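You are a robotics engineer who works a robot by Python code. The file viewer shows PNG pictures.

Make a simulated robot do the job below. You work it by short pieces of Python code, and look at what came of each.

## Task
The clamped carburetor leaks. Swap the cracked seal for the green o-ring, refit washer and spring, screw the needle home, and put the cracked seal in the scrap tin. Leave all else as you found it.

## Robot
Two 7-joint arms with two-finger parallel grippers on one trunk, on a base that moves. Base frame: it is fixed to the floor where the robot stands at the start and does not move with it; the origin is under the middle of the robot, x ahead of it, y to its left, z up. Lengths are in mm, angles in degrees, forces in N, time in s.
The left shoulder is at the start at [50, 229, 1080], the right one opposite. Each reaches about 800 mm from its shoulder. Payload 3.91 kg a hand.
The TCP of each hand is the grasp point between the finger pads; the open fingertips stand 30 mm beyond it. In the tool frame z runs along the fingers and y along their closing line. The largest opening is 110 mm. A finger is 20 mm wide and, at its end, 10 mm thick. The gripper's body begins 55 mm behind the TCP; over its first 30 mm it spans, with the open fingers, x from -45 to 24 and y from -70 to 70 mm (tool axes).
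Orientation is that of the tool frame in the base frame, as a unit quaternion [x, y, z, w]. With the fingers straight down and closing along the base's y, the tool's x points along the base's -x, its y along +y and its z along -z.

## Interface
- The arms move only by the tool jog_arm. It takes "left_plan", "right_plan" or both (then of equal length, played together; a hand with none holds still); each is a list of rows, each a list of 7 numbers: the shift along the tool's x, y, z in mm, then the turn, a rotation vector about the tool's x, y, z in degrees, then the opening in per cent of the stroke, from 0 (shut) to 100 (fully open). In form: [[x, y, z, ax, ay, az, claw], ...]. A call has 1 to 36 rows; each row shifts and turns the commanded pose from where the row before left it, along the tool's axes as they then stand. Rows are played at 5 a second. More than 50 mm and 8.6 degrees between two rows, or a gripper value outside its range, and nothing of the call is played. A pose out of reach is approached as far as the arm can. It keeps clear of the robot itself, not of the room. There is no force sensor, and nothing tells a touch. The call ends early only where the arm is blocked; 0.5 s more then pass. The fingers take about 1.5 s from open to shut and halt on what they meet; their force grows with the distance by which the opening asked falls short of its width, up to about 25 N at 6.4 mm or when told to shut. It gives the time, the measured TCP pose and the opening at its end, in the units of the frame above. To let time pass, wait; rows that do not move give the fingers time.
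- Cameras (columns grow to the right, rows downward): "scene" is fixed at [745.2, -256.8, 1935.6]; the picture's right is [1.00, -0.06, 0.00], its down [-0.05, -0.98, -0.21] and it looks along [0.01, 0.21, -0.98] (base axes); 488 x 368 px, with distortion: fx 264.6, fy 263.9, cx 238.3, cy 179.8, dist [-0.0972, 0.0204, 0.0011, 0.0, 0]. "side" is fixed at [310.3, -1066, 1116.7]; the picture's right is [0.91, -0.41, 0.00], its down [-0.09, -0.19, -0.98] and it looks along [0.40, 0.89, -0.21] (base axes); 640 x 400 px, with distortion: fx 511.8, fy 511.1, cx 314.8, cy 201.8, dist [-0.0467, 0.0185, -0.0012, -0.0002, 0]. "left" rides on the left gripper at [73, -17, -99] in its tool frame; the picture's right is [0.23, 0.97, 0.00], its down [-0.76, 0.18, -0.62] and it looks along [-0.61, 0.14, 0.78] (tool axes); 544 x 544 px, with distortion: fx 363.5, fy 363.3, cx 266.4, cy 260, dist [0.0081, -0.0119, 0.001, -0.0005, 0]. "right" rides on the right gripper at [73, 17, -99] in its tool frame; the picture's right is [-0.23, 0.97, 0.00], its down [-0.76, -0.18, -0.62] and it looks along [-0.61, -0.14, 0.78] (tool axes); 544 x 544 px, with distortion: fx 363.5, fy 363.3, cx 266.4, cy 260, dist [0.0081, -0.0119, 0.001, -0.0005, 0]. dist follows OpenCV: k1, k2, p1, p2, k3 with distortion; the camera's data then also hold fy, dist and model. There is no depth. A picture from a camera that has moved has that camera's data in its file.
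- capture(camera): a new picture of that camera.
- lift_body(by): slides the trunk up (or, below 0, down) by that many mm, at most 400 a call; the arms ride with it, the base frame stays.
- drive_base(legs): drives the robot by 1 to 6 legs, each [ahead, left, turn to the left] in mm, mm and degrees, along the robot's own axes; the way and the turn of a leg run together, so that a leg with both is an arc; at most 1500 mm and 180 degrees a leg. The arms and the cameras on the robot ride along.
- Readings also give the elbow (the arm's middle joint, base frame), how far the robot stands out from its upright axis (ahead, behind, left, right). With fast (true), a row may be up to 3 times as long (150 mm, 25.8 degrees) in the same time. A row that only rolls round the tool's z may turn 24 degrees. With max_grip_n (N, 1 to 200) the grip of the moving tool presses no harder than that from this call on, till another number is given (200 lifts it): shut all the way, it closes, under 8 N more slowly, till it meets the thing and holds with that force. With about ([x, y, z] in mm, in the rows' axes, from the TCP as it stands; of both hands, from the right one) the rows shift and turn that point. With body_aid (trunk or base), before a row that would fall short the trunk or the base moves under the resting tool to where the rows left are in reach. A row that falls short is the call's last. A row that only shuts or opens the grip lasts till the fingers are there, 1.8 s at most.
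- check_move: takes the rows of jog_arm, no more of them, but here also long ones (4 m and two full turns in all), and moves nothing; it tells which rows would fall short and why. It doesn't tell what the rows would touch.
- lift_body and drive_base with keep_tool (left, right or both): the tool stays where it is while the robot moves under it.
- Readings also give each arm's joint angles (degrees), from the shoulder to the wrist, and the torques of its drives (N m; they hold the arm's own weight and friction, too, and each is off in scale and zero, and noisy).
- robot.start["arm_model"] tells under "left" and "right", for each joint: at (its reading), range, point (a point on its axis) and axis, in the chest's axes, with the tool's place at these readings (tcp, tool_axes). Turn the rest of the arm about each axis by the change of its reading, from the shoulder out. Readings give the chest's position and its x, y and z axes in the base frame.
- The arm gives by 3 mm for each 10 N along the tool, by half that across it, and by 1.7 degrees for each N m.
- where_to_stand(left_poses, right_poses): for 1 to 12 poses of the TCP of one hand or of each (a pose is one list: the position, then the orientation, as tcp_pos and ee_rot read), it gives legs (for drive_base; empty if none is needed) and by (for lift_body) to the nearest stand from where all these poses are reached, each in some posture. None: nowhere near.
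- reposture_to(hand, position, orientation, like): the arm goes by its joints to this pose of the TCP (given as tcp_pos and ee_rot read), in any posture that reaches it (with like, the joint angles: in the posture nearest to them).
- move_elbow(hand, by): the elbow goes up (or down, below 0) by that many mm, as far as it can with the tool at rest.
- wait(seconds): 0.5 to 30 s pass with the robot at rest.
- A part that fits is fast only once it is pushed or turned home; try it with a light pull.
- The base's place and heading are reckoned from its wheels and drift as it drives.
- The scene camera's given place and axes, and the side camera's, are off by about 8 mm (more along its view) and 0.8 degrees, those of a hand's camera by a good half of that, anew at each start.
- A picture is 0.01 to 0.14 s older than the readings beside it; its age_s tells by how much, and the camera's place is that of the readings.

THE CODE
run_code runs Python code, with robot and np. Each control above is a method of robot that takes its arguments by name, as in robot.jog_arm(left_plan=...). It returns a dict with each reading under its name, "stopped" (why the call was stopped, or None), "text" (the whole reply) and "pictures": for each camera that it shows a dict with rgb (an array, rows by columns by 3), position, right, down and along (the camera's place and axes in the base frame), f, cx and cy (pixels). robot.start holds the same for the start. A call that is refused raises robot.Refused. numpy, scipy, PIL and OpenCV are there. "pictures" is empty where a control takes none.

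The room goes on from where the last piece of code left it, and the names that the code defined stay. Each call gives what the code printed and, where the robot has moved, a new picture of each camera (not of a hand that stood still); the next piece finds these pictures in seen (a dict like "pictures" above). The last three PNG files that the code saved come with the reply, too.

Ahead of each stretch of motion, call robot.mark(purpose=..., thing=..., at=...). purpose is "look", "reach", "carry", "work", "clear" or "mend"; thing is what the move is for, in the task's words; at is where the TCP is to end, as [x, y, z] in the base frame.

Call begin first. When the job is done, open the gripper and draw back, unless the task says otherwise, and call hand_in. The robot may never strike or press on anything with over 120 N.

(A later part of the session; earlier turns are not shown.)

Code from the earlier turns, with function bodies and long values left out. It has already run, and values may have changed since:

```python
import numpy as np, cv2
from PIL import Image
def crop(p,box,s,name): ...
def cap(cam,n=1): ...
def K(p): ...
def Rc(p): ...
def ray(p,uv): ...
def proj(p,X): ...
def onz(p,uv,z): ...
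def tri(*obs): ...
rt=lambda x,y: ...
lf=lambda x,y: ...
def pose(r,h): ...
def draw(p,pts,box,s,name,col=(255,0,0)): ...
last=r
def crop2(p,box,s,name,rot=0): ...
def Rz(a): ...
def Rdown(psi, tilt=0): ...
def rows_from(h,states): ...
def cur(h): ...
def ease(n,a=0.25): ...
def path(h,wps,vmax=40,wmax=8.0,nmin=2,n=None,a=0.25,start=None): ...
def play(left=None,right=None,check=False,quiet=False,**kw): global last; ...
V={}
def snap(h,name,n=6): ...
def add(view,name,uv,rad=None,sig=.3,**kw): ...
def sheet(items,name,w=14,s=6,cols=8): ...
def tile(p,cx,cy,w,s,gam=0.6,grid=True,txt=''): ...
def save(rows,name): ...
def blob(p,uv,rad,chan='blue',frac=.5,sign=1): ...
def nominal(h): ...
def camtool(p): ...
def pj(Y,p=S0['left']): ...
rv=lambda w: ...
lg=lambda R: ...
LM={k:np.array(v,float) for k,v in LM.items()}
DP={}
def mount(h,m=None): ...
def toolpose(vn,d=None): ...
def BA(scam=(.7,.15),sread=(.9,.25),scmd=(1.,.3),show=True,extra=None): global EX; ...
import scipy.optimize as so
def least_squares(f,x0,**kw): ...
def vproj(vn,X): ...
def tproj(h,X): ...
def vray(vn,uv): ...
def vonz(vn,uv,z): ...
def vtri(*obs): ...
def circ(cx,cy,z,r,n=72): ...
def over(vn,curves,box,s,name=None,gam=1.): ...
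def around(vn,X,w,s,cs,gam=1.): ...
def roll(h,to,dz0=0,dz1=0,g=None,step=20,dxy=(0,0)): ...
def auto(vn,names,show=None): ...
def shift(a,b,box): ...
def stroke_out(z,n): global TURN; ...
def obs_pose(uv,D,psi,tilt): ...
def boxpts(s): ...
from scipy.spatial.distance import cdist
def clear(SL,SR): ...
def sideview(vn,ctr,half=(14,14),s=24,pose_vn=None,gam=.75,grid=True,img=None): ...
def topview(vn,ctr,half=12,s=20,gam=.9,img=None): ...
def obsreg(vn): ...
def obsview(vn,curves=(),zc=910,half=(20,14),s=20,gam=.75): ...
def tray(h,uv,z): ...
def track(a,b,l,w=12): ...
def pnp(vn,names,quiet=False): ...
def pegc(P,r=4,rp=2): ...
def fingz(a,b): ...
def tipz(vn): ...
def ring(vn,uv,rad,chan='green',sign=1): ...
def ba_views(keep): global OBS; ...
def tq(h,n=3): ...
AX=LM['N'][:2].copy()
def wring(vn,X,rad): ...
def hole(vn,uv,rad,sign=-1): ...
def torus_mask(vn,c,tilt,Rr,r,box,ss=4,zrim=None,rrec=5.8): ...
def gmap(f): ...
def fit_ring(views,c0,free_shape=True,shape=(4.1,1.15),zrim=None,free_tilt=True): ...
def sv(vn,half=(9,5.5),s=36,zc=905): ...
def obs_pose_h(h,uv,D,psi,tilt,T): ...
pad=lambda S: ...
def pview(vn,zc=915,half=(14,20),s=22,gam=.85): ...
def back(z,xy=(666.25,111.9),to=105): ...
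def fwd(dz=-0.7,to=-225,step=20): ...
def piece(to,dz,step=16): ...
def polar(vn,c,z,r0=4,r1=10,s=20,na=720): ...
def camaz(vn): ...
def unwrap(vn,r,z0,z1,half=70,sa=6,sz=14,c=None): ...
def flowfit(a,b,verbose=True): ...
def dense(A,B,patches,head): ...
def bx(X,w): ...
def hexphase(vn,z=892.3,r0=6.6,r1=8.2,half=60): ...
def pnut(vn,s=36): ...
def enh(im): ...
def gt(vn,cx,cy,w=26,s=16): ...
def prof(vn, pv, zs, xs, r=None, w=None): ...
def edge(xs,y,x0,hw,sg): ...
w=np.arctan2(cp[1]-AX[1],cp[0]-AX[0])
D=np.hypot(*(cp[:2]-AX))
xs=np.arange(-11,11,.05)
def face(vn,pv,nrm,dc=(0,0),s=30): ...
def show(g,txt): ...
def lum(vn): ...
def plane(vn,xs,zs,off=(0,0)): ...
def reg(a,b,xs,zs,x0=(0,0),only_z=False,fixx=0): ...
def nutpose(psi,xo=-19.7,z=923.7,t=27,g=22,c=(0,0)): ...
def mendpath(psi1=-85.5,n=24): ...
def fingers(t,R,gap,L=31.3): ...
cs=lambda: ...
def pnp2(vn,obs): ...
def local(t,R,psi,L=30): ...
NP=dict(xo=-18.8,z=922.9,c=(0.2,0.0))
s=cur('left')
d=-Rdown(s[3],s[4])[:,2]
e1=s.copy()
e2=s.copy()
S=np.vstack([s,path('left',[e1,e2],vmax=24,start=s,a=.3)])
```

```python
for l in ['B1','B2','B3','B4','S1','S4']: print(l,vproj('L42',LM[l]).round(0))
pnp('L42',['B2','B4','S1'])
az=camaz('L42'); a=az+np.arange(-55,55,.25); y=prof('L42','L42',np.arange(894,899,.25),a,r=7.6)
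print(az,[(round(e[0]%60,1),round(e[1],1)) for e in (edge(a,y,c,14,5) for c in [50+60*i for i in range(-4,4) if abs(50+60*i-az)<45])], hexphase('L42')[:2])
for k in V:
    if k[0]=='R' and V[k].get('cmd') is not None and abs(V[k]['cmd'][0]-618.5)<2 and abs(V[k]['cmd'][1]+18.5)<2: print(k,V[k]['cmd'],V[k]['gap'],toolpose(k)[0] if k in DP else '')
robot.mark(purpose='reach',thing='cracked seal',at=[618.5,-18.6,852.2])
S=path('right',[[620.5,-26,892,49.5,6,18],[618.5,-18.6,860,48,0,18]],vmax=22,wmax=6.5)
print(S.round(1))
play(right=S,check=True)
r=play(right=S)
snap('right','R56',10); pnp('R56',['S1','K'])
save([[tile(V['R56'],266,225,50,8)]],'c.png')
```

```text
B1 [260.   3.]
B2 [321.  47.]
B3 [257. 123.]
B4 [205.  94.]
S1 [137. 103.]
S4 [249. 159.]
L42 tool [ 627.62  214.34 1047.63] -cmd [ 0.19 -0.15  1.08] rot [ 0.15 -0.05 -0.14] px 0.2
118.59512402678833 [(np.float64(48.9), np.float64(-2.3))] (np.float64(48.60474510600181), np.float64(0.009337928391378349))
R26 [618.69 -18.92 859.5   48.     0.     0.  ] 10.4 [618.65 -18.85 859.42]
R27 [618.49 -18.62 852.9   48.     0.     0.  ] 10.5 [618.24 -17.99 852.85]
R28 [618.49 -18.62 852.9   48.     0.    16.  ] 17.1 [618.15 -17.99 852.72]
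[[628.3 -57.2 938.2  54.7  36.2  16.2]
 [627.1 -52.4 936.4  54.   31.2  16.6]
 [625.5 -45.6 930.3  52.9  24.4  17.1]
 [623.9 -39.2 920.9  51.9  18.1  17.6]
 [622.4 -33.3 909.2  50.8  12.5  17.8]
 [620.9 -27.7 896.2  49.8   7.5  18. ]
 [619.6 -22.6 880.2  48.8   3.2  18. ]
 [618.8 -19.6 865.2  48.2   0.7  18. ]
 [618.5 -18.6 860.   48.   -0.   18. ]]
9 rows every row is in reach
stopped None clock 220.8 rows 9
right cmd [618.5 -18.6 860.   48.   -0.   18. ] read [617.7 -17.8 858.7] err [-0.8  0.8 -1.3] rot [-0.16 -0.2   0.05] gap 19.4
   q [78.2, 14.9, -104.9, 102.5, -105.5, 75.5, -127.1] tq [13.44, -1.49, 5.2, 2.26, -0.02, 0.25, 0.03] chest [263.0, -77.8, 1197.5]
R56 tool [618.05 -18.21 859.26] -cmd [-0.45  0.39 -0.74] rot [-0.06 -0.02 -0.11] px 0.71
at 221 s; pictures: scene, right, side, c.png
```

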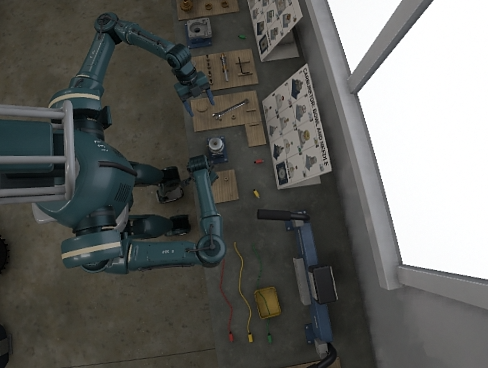

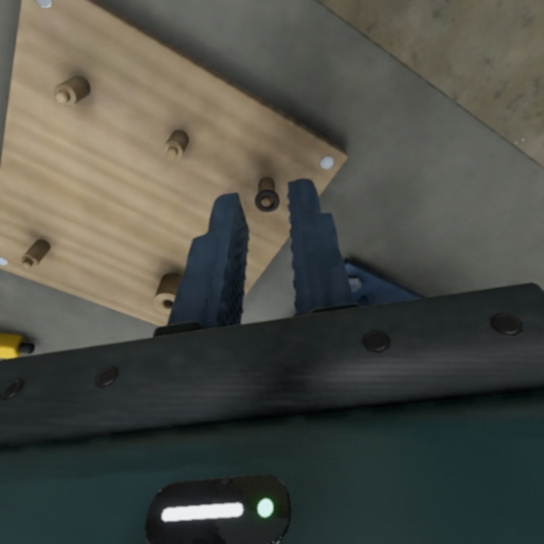

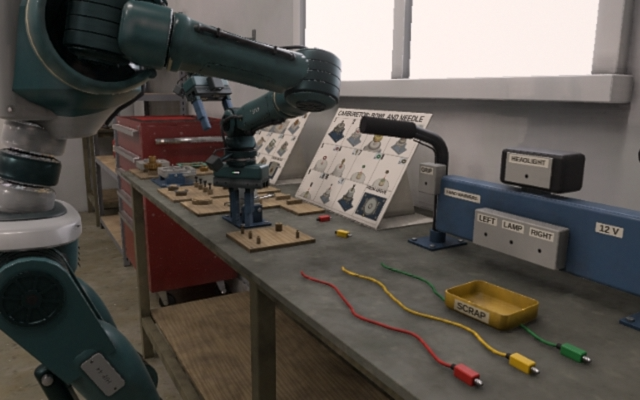

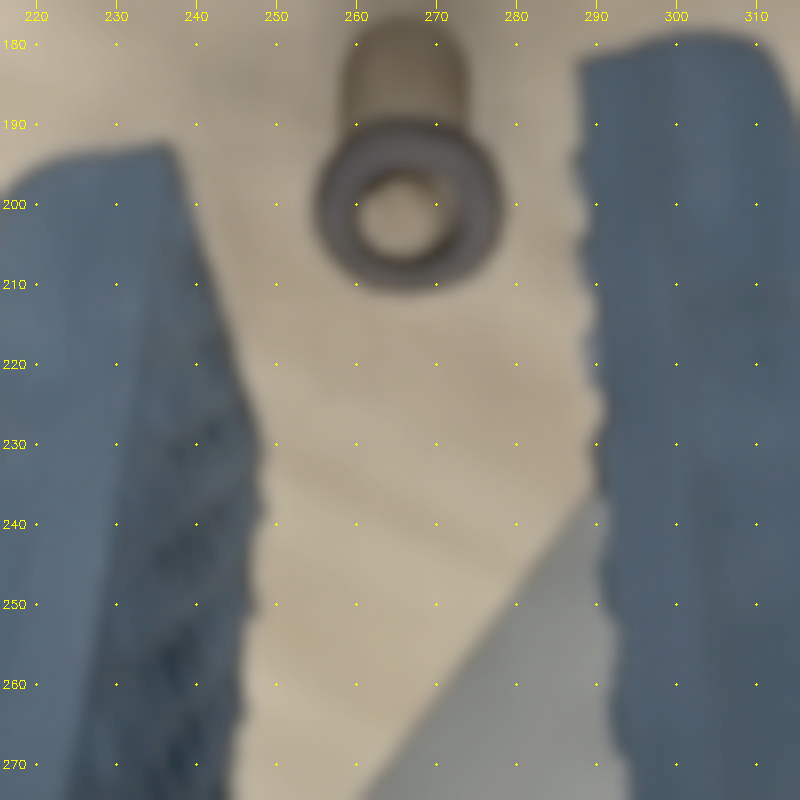

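```python
X=vonz('R56',np.array([266.5,200.2]),822.2); t,R=toolpose('R56'); print(X,R.T@(X-t))
G=[618.7,-18.8,851.3,48,0,16]
S=np.vstack([path('right',[G],vmax=4),G[:5]+[0]])
r=play(right=S,max_grip_n=5)
snap('right','R57',8)
ok=9.3<r['right_finger_gap']<11.5
names=['R57']
if ok:
    robot.mark(purpose='carry',thing='cracked seal',at=[835,-528,842])
    r=play(right=path('right',[[618.7,-18.8,868,48,0,0]],vmax=7))
    snap('right','R58',8); names.append('R58')
save([[tile(V[k],266,205,45,8) for k in names]],'c.png')
```

```text
[618.61 -18.39 822.2 ] [-0.26 -0.5  37.06]
stopped None clock 222.8 rows 4
right cmd [618.7 -18.8 851.3  48.    0.    0. ] read [619.  -18.6 850.3] err [ 0.3  0.2 -1. ] rot [-0.16 -0.2   0.05] gap 9.9
   q [77.4, 14.7, -105.5, 101.8, -106.4, 74.8, -127.2] tq [13.57, -1.4, 5.13, 1.7, 0.0, 0.24, -0.04] chest [262.9, -77.8, 1197.5]
stopped None clock 223.9 rows 4
right cmd [618.7 -18.8 868.   48.    0.    0. ] read [616.9 -16.8 867.3] err [-1.8  2.  -0.7] rot [-0.06 -0.15  0.05] gap 9.9
   q [79.0, 15.1, -104.3, 103.3, -104.7, 76.3, -126.8] tq [13.3, -0.9, 5.26, 2.36, 0.06, 0.3, 0.09] chest [262.9, -77.8, 1197.5]
at 224 s; pictures: scene, right, side, c.png
```

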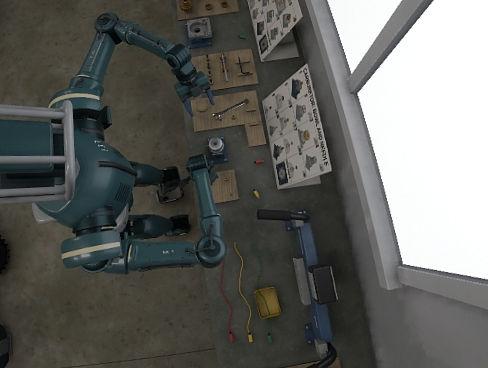

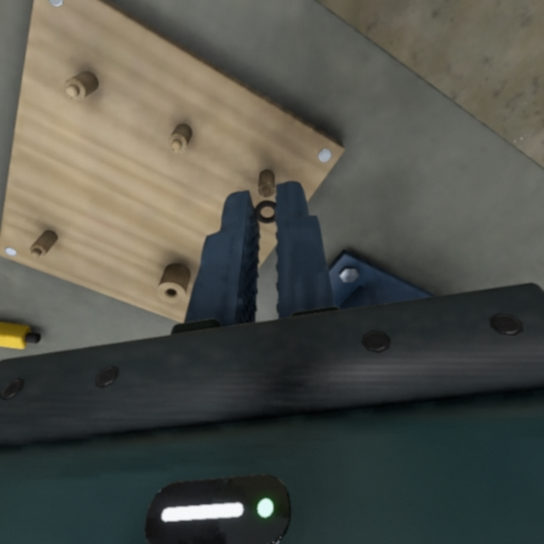

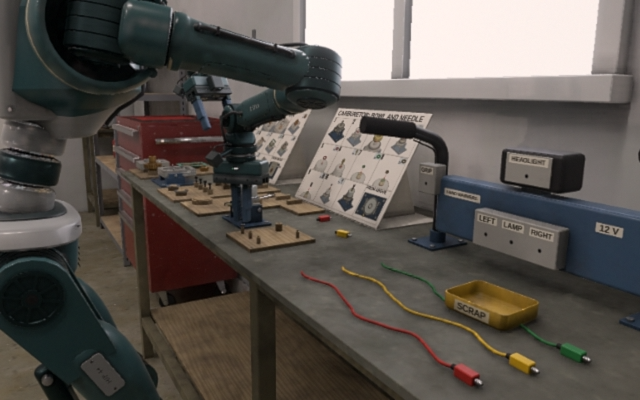

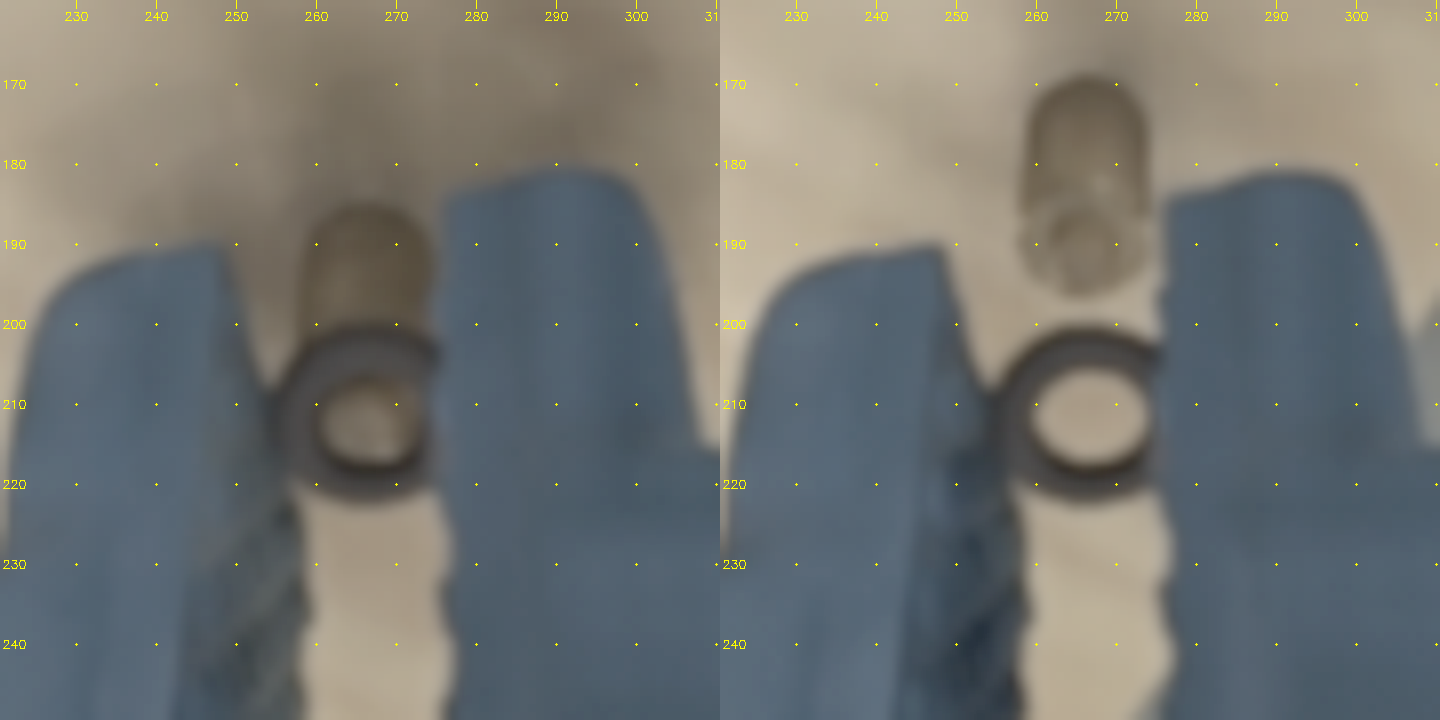

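```python
WP=[[628,-60,893,43,1,0],[680,-260,905,15,6,0],[775,-455,902,-12,11,0],[832,-524,885,-20,14,0]]
S=path('right',WP,vmax=38,wmax=7,a=.25)
print(S.round(0))
E=[[838,-527,836,-20,14,0]]
play(right=np.vstack([S,E]),check=True)
print('elbow now',last['right_elbow'] if 'right_elbow' in last else [k for k in last if 'elbow' in k])
hb=np.array([[x,-192-(x-810)*.0,1052] for x in range(810,960,10)])
print([round(cdist(boxpts(s),hb).min()) for s in S])
sc=cap('scene',8); sd=cap('side',8)
Image.fromarray(np.hstack([np.array(Image.fromarray(sc['rgb']).crop((170,140,350,360)).resize((720,880),Image.BICUBIC)),np.array(Image.fromarray(sd['rgb']).crop((340,100,640,400)).resize((880,880),Image.BICUBIC))])).save('a.png')
```

```text
[[ 619.  -22.  870.   48.    0.    0.]
 [ 621.  -31.  878.   47.    0.    0.]
 [ 625.  -47.  888.   45.    1.    0.]
 [ 630.  -70.  894.   42.    1.    0.]
 [ 638. -102.  898.   37.    2.    0.]
 [ 646. -138.  901.   32.    3.    0.]
 [ 655. -176.  903.   27.    4.    0.]
 [ 665. -213.  904.   22.    5.    0.]
 [ 676. -249.  905.   17.    6.    0.]
 [ 689. -284.  905.   12.    7.    0.]
 [ 703. -320.  905.    7.    7.    0.]
 [ 719. -354.  904.    2.    8.    0.]
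 [ 736. -388.  904.   -3.    9.    0.]
 [ 754. -421.  903.   -8.   10.    0.]
 [ 774. -453.  902.  -12.   11.    0.]
 [ 793. -480.  899.  -15.   12.    0.]
 [ 809. -499.  893.  -17.   13.    0.]
 [ 822. -513.  889.  -19.   13.    0.]
 [ 829. -521.  886.  -20.   14.    0.]
 [ 832. -524.  885.  -20.   14.    0.]]
21 rows every row is in reach
elbow now [657.1, -303.6, 1134.7]
[200, 190, 172, 149, 123, 105, 105, 110, 111, 114, 106, 114, 135, 165, 194, 216, 233, 246, 254, 257]
at 224 s; pictures: scene, side, a.png
```

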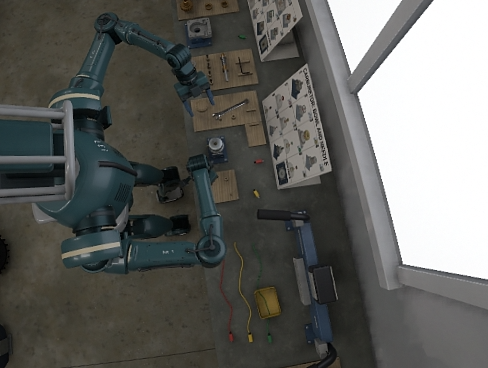

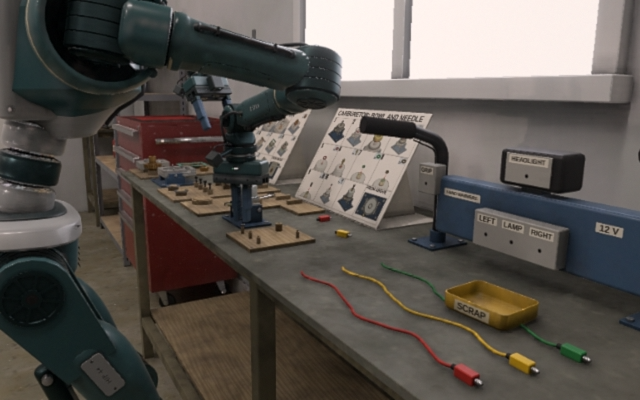

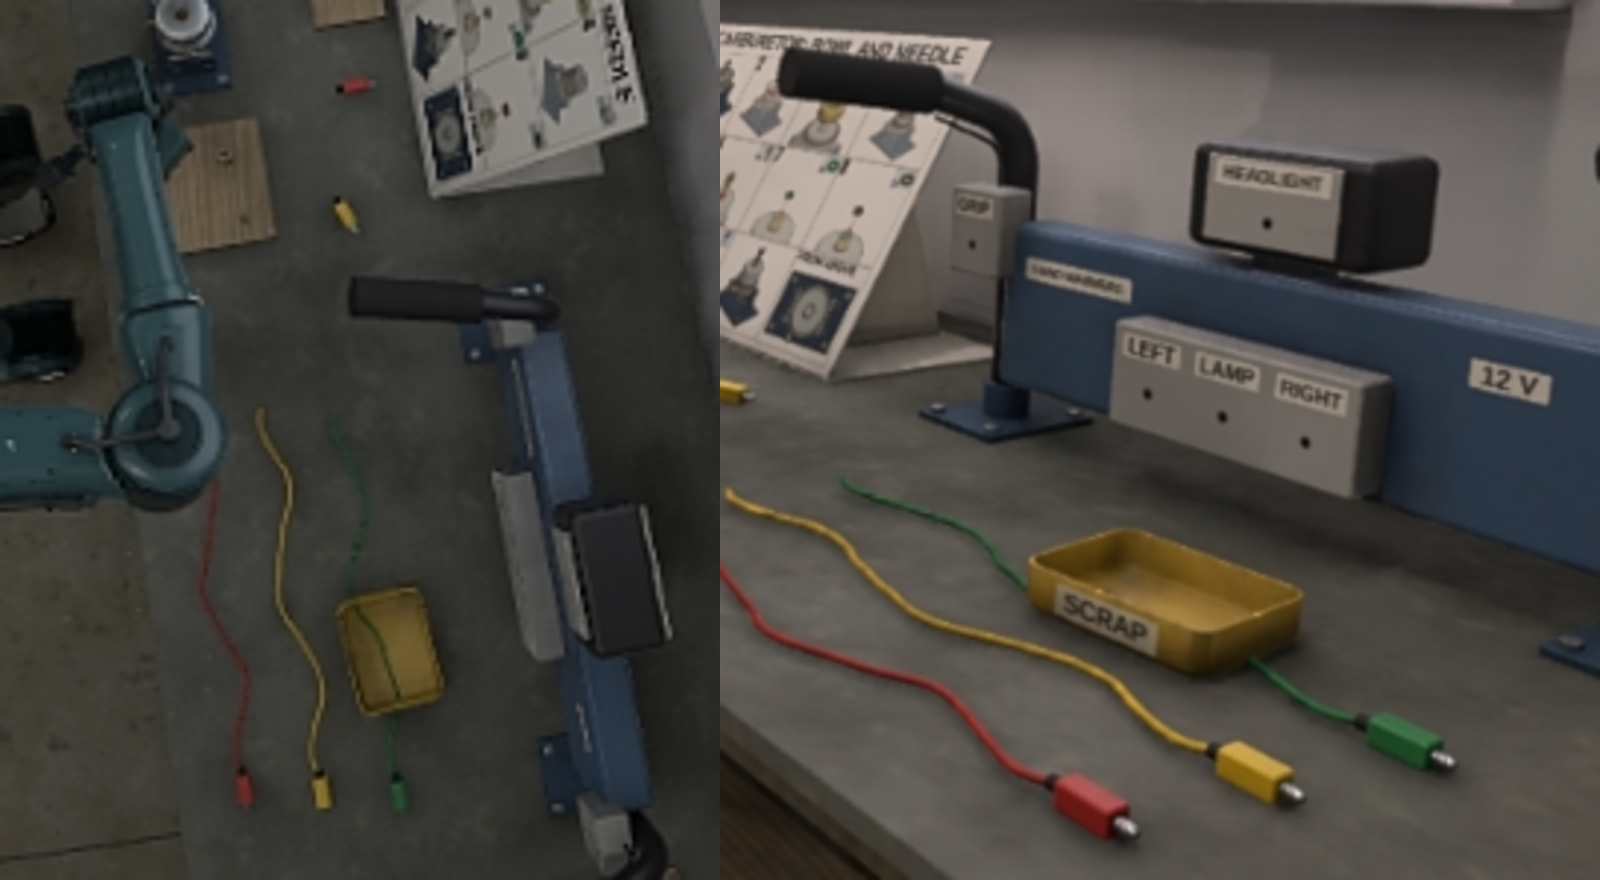

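```python
WP=[[628,-60,893,43,1,0],[680,-260,905,15,6,0],[778,-455,902,-12,11,0],[838,-521,880,-20,14,0]]
S=path('right',WP,vmax=38,wmax=7,a=.25)
robot.mark(purpose='carry',thing='cracked seal',at=[846,-524,838])
r=play(right=S)
snap('right','R59',8); sc=cap('scene',8); sd=cap('side',8)
Image.fromarray(tile(V['R59'],272,200,190,3,grid=False,gam=.8)).save('a.png')
Image.fromarray(sd['rgb']).crop((400,200,600,380)).resize((1000,900),Image.BICUBIC).save('b.png')
```

```text
stopped None clock 228.3 rows 20
right cmd [ 838. -521.  880.  -20.   14.    0.] read [ 837.2 -521.4  879.8] err [-0.8 -0.4 -0.2] rot [ 0.27  0.06 -0.05] gap 9.9
   q [80.1, 70.4, -101.5, 74.9, -96.8, 57.6, -141.6] tq [11.65, 0.19, 4.98, 0.0, -0.14, -0.09, 0.01] chest [263.3, -78.5, 1195.7]
at 228 s; pictures: scene, right, side, a.png, b.png
```

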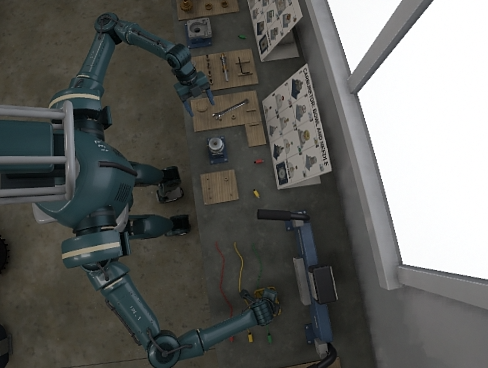

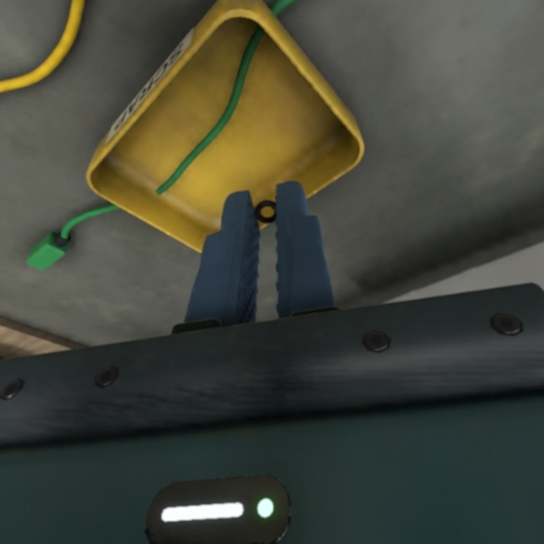

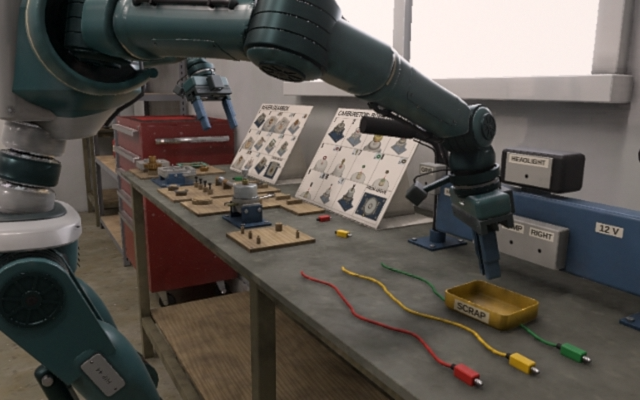

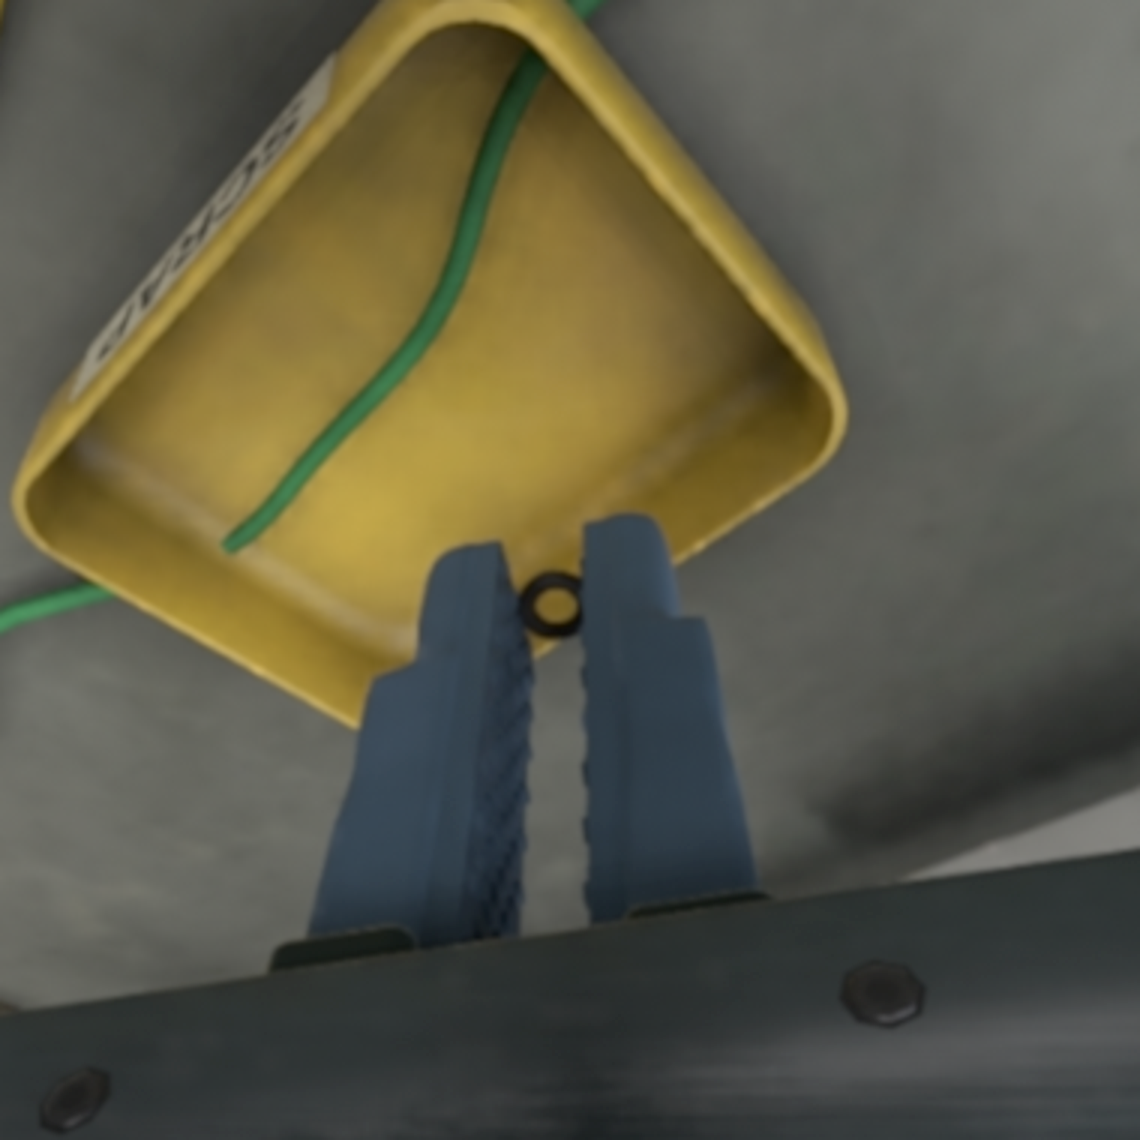

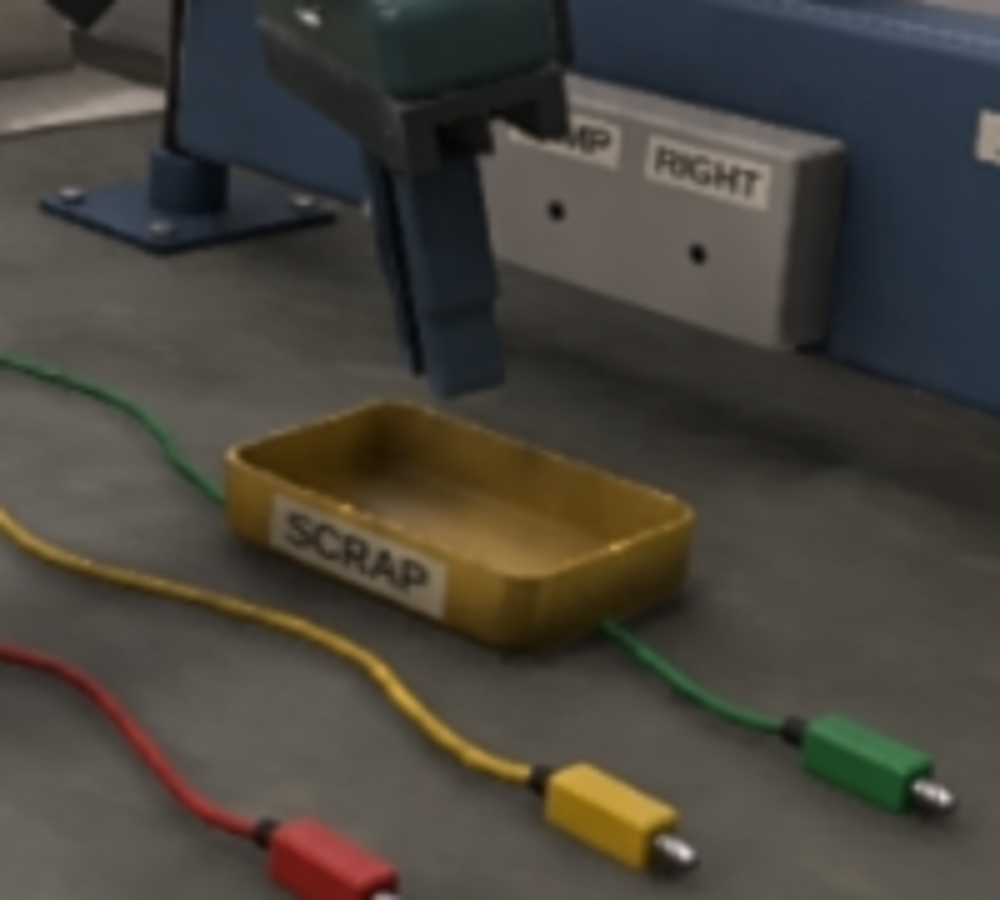

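```python
q=lambda x,y:np.array([82+x/3,10+y/3])
for nm,p,z in [('rim A',q(470,10),822),('rim B',q(840,412),822),('rim C',q(20,503),822),('rim BD',q(540,655),822),('rim CD',q(355,725),822),
   ('floor B',q(775,385),802),('floor C',q(80,450),802),('floor D',q(400,640),802),('wire0',q(530,65),803),('wire1',q(450,290),803),('wire2',q(350,415),803),('wire3',q(232,545),803),('spot',q(545,390),802)]:
    print(nm,vonz('R59',p,z).round(1))
t,R=toolpose('R59'); print('seal',t+R@[0,0,29])
for z in (816,819,822,825):
    A,B,C=[vonz('R59',p,z) for p in (q(470,10),q(840,412),q(20,503))]; print(z,np.linalg.norm(A-B).round(1),np.linalg.norm(A-C).round(1),((B+C)/2).round(1))
print('bench under plug',vonz('R59',np.array([48.,250]),806))
```

```text
rim A [ 789.1 -496.1  822. ]
rim B [ 862.6 -480.3  822. ]
rim C [ 805.1 -594.5  822. ]
rim BD [ 881.3 -546.6  822. ]
rim CD [ 877.1 -587.9  822. ]
floor B [ 866.9 -489.1  802. ]
floor C [ 810.9 -594.3  802. ]
floor D [ 878.9 -579.   802. ]
wire0 [ 803.3 -496.7  803. ]
wire1 [ 822.5 -524.   803. ]
wire2 [ 830.9 -551.2  803. ]
wire3 [ 840.2 -587.9  803. ]
spot [ 845.9 -521.7  802. ]
seal [ 845.77 -522.26  851.45]
816 78.5 104.0 [ 837.3 -540.3  816. ]
819 76.9 101.8 [ 835.6 -538.8  819. ]
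822 75.2 99.7 [ 833.9 -537.4  822. ]
825 73.6 97.6 [ 832.1 -535.9  825. ]
bench under plug [ 833.49 -678.8   806.  ]
at 228 s; pictures: none, as the robot has not moved
```

```python
G=[844.2,-529.5,837.7,-20,8,0]
S=path('right',[[842.5,-527.5,860,-20,10.5,0],G],vmax=11,a=.3)
play(right=S,check=True)
r=play(right=S)
snap('right','R60',6)
if r['stopped'] is None and r['right_finger_gap']>9:
    robot.mark(purpose='clear',thing='cracked seal',at=G[:3])
    r=play(right=[G[:5]+[17]])
    snap('right','R61',6)
save([[tile(V[k],266,205,110,3,grid=False,gam=.8) for k in ['R60','R61'] if k in V]],'c.png')
```

```text
6 rows every row is in reach
stopped None clock 229.9 rows 6
right cmd [ 844.2 -529.5  837.7  -20.     8.     0. ] read [ 842.4 -528.1  838.5] err [-1.8  1.4  0.8] rot [-0.37 -0.21 -0.11] gap 9.9
   q [74.5, 63.2, -101.0, 61.2, -88.7, 57.8, -150.6] tq [12.38, 1.64, 4.71, -0.15, -0.08, 0.04, 0.04] chest [263.3, -78.5, 1195.7]
stopped None clock 230.5 rows 1
right cmd [ 844.2 -529.5  837.7  -20.     8.    17. ] read [ 842.5 -528.2  838.5] err [-1.7  1.3  0.8] rot [ 0.2  -0.18  0.17] gap 18.8
   q [74.4, 63.3, -100.7, 61.0, -88.0, 57.7, -151.2] tq [11.95, 2.44, 4.33, -0.01, -0.02, 0.18, 0.08] chest [263.4, -78.5, 1195.7]
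at 231 s; pictures: scene, right, side, c.png
```

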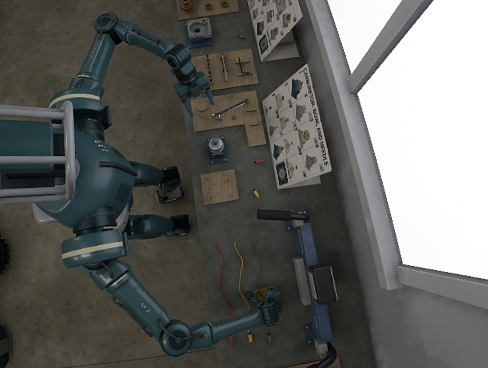

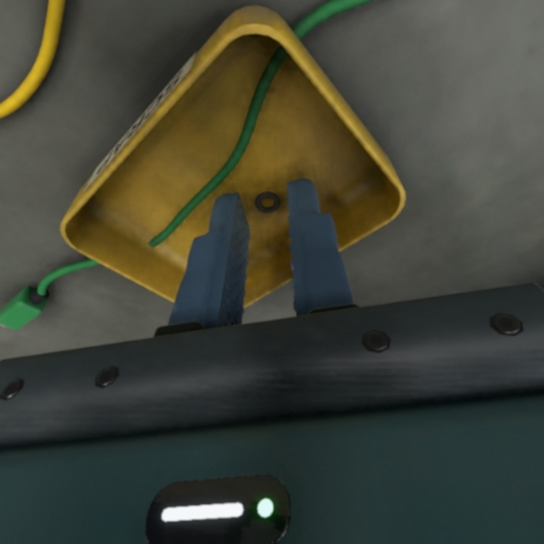

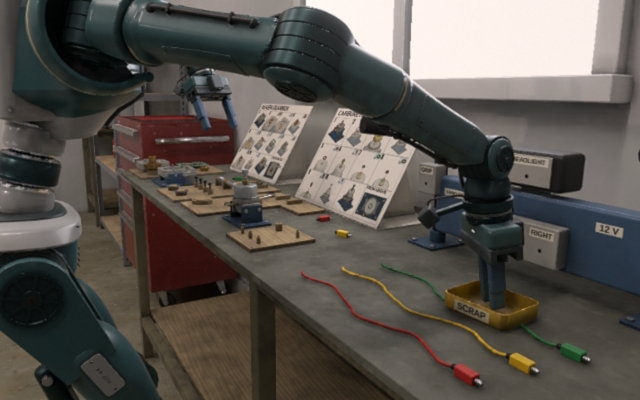

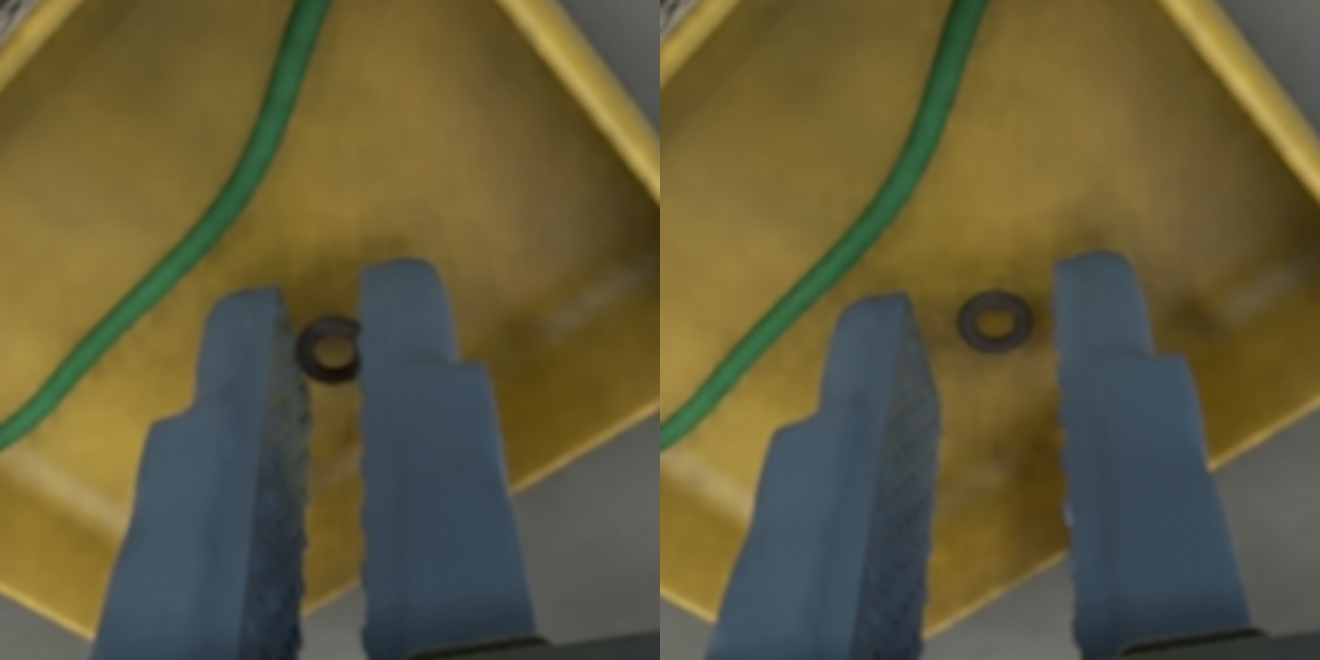

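```python
robot.mark(purpose='clear',thing='scrap tin',at=[745,-490,985])
S=path('right',[[838,-527,885,-20,10,24],[745,-490,985,-20,20,70]],vmax=30,a=.3)
play(right=S,check=True)
r=play(right=S)
snap('right','R62',8); snap('left','L43',8); sc=cap('scene',10); sd=cap('side',10)
p0=robot.start['pictures']
def big(a,box,s): return np.array(Image.fromarray(a).crop(box).resize((int((box[2]-box[0])*s),int((box[3]-box[1])*s)),Image.BICUBIC))
Image.fromarray(np.hstack([big(p0['scene']['rgb'],(165,0,350,368),3.4),big(sc['rgb'],(165,0,350,368),3.4)])).save('a.png')
Image.fromarray(np.vstack([big(p0['side']['rgb'],(110,95,640,400),2.2),big(sd['rgb'],(110,95,640,400),2.2)])).save('b.png')
save([[tile(V['L43'],245,140,60,6,grid=False,gam=.8),tile(V['R62'],266,200,120,3,grid=False,gam=.8)]],'c.png')
```

```text
10 rows every row is in reach
stopped None clock 232.8 rows 10
right cmd [ 745. -490.  985.  -20.   20.   70.] read [ 744.1 -489.8  984.8] err [-0.9  0.2 -0.2] rot [ 0.01 -0.13 -0.12] gap 77.3
   q [87.9, 91.7, -94.1, 111.6, -108.2, 71.6, -126.8] tq [7.55, -0.33, 5.59, 0.64, -0.26, 0.12, -0.06] chest [263.2, -78.5, 1195.7]
at 233 s; pictures: scene, right, side, a.png, b.png, c.png
```

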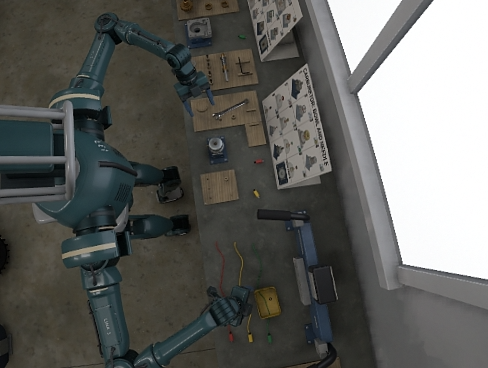

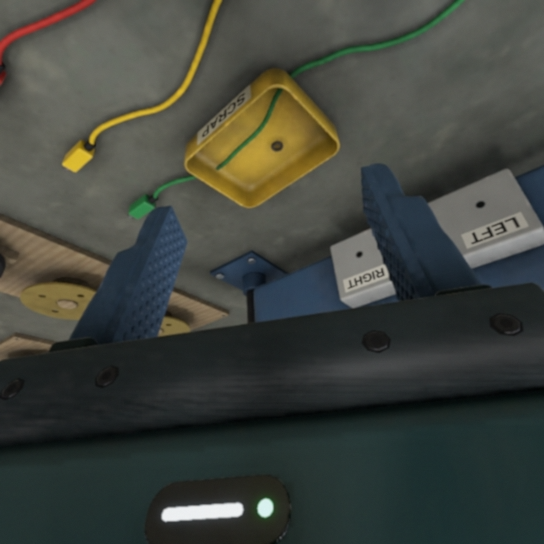

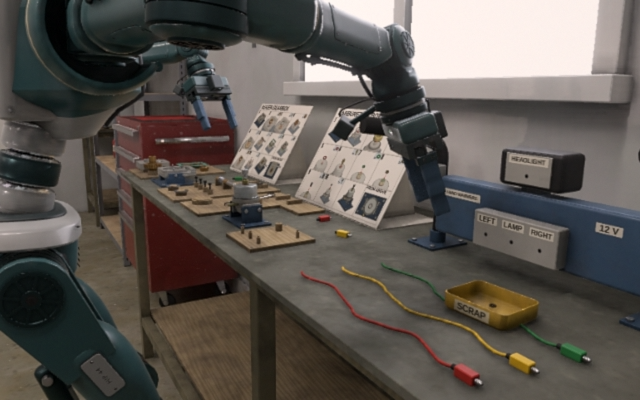

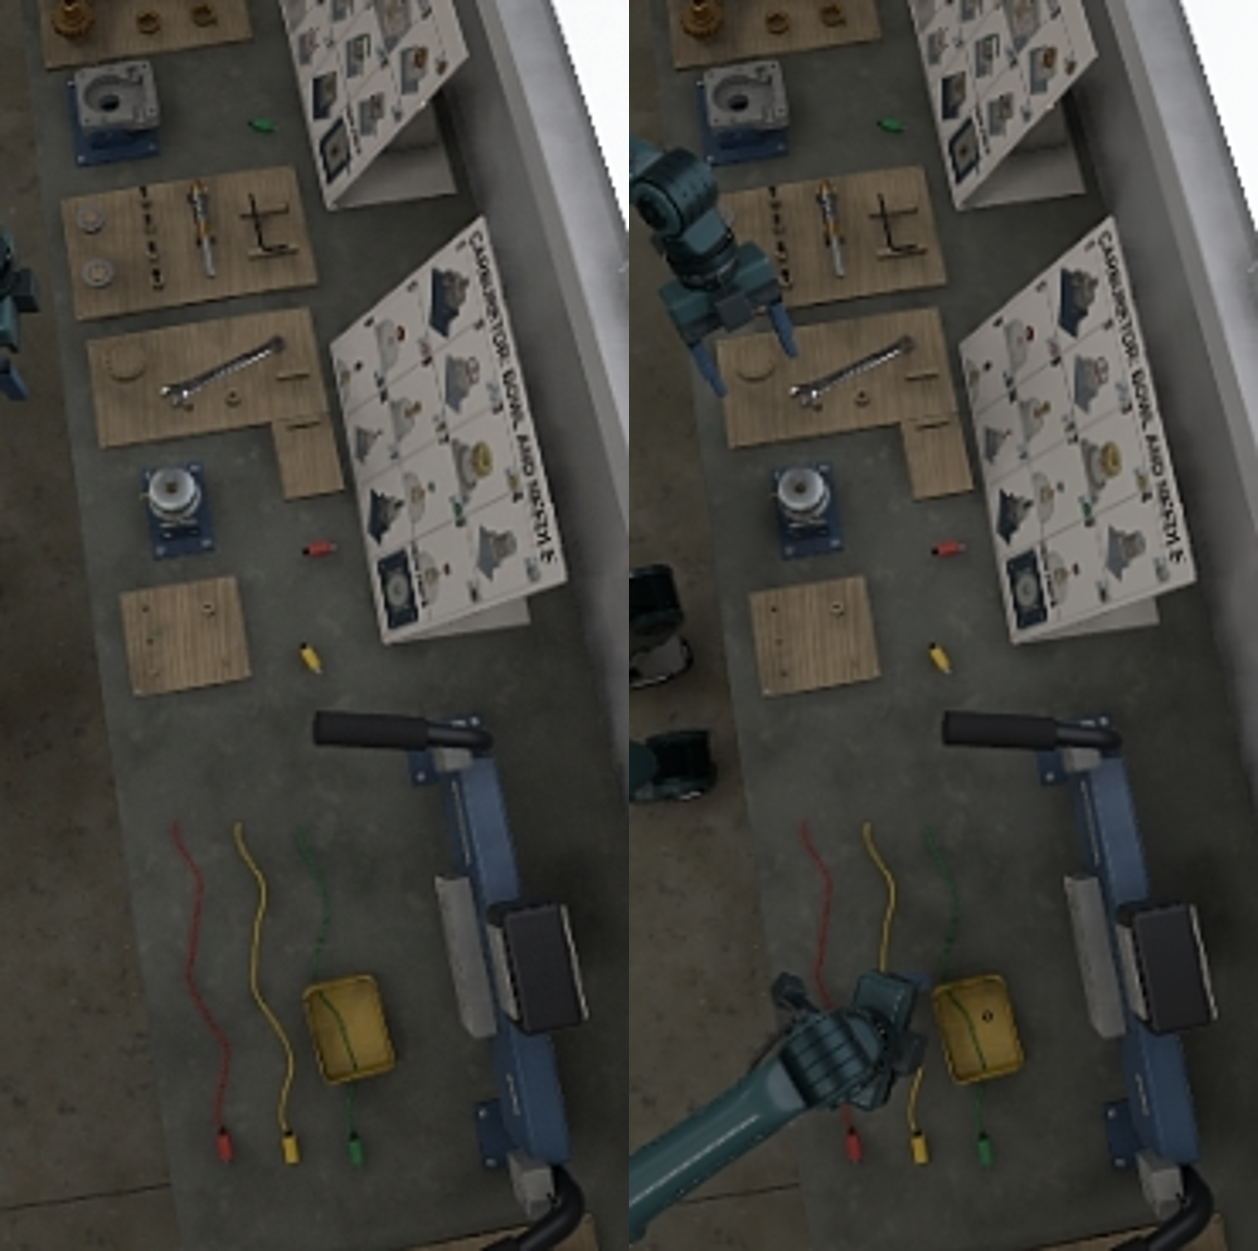

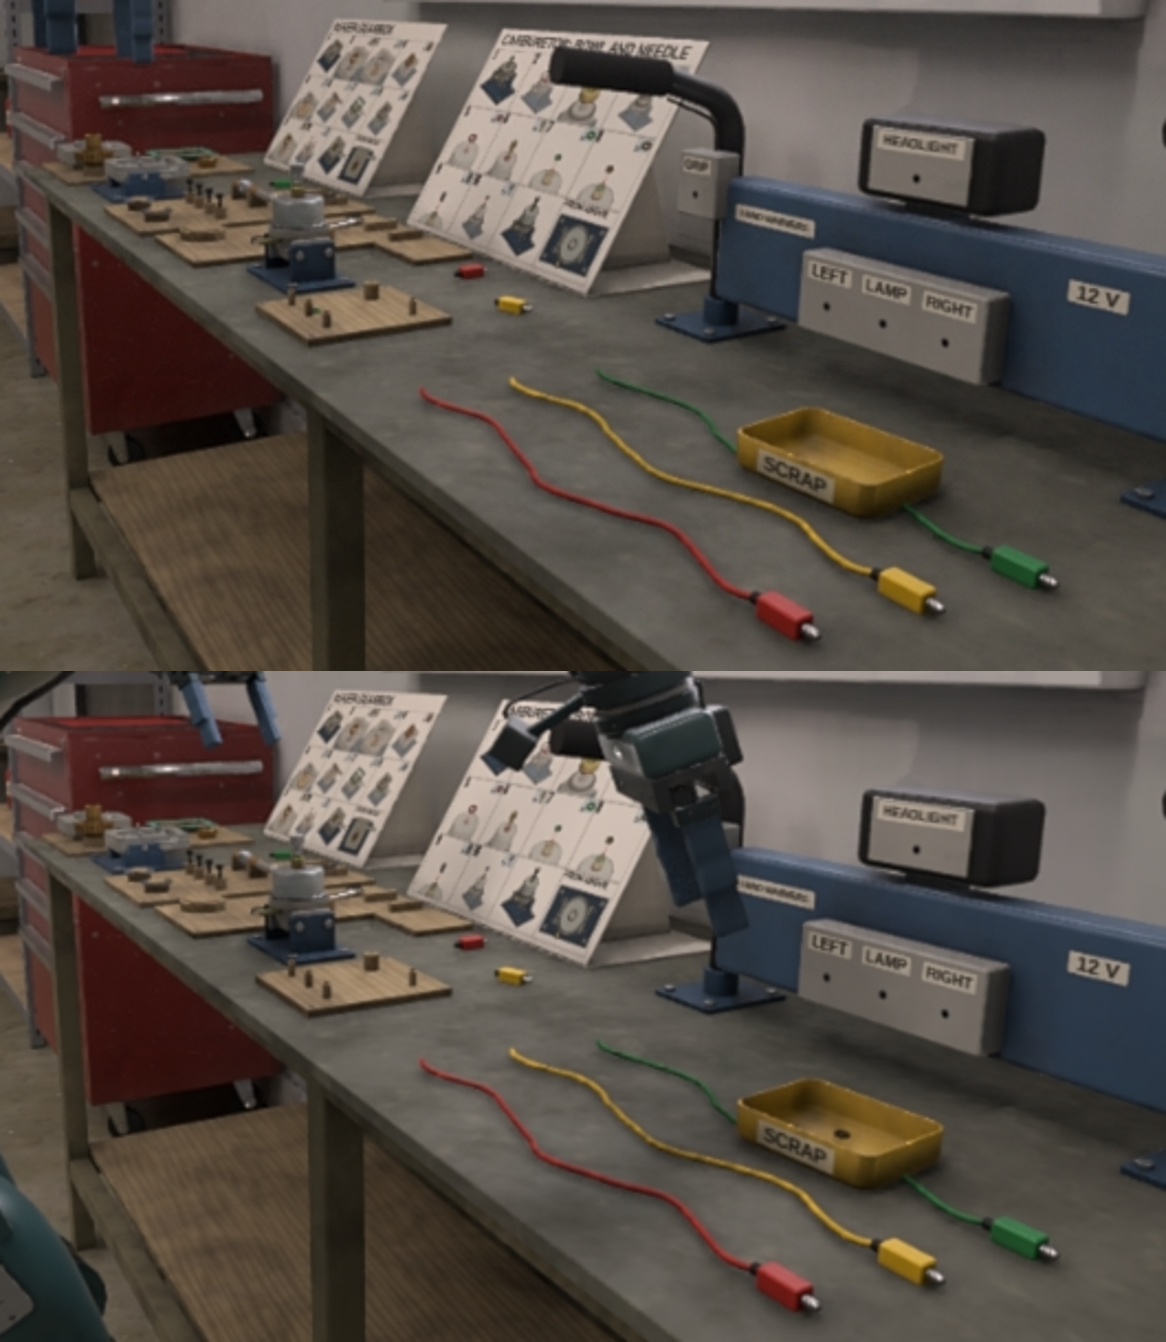

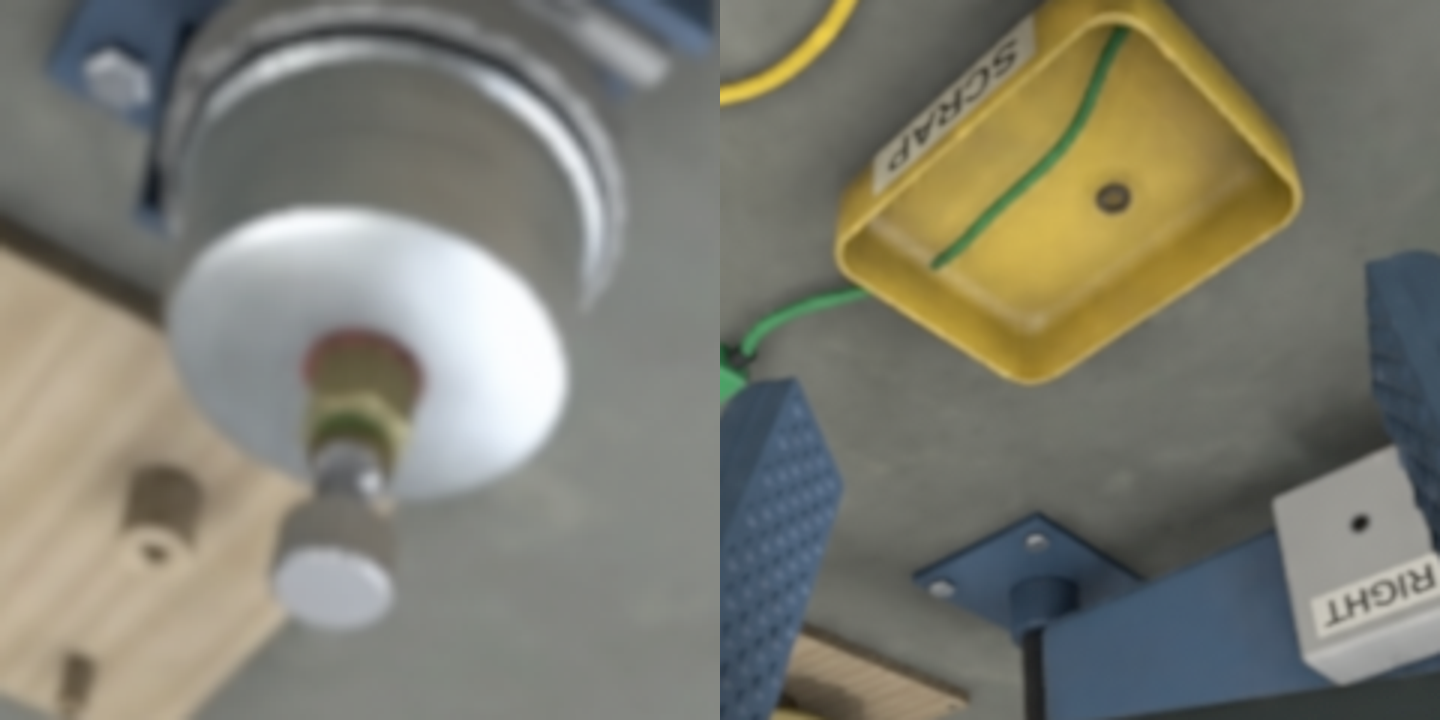

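Request:
hand_in()

```text
Handed in.
```

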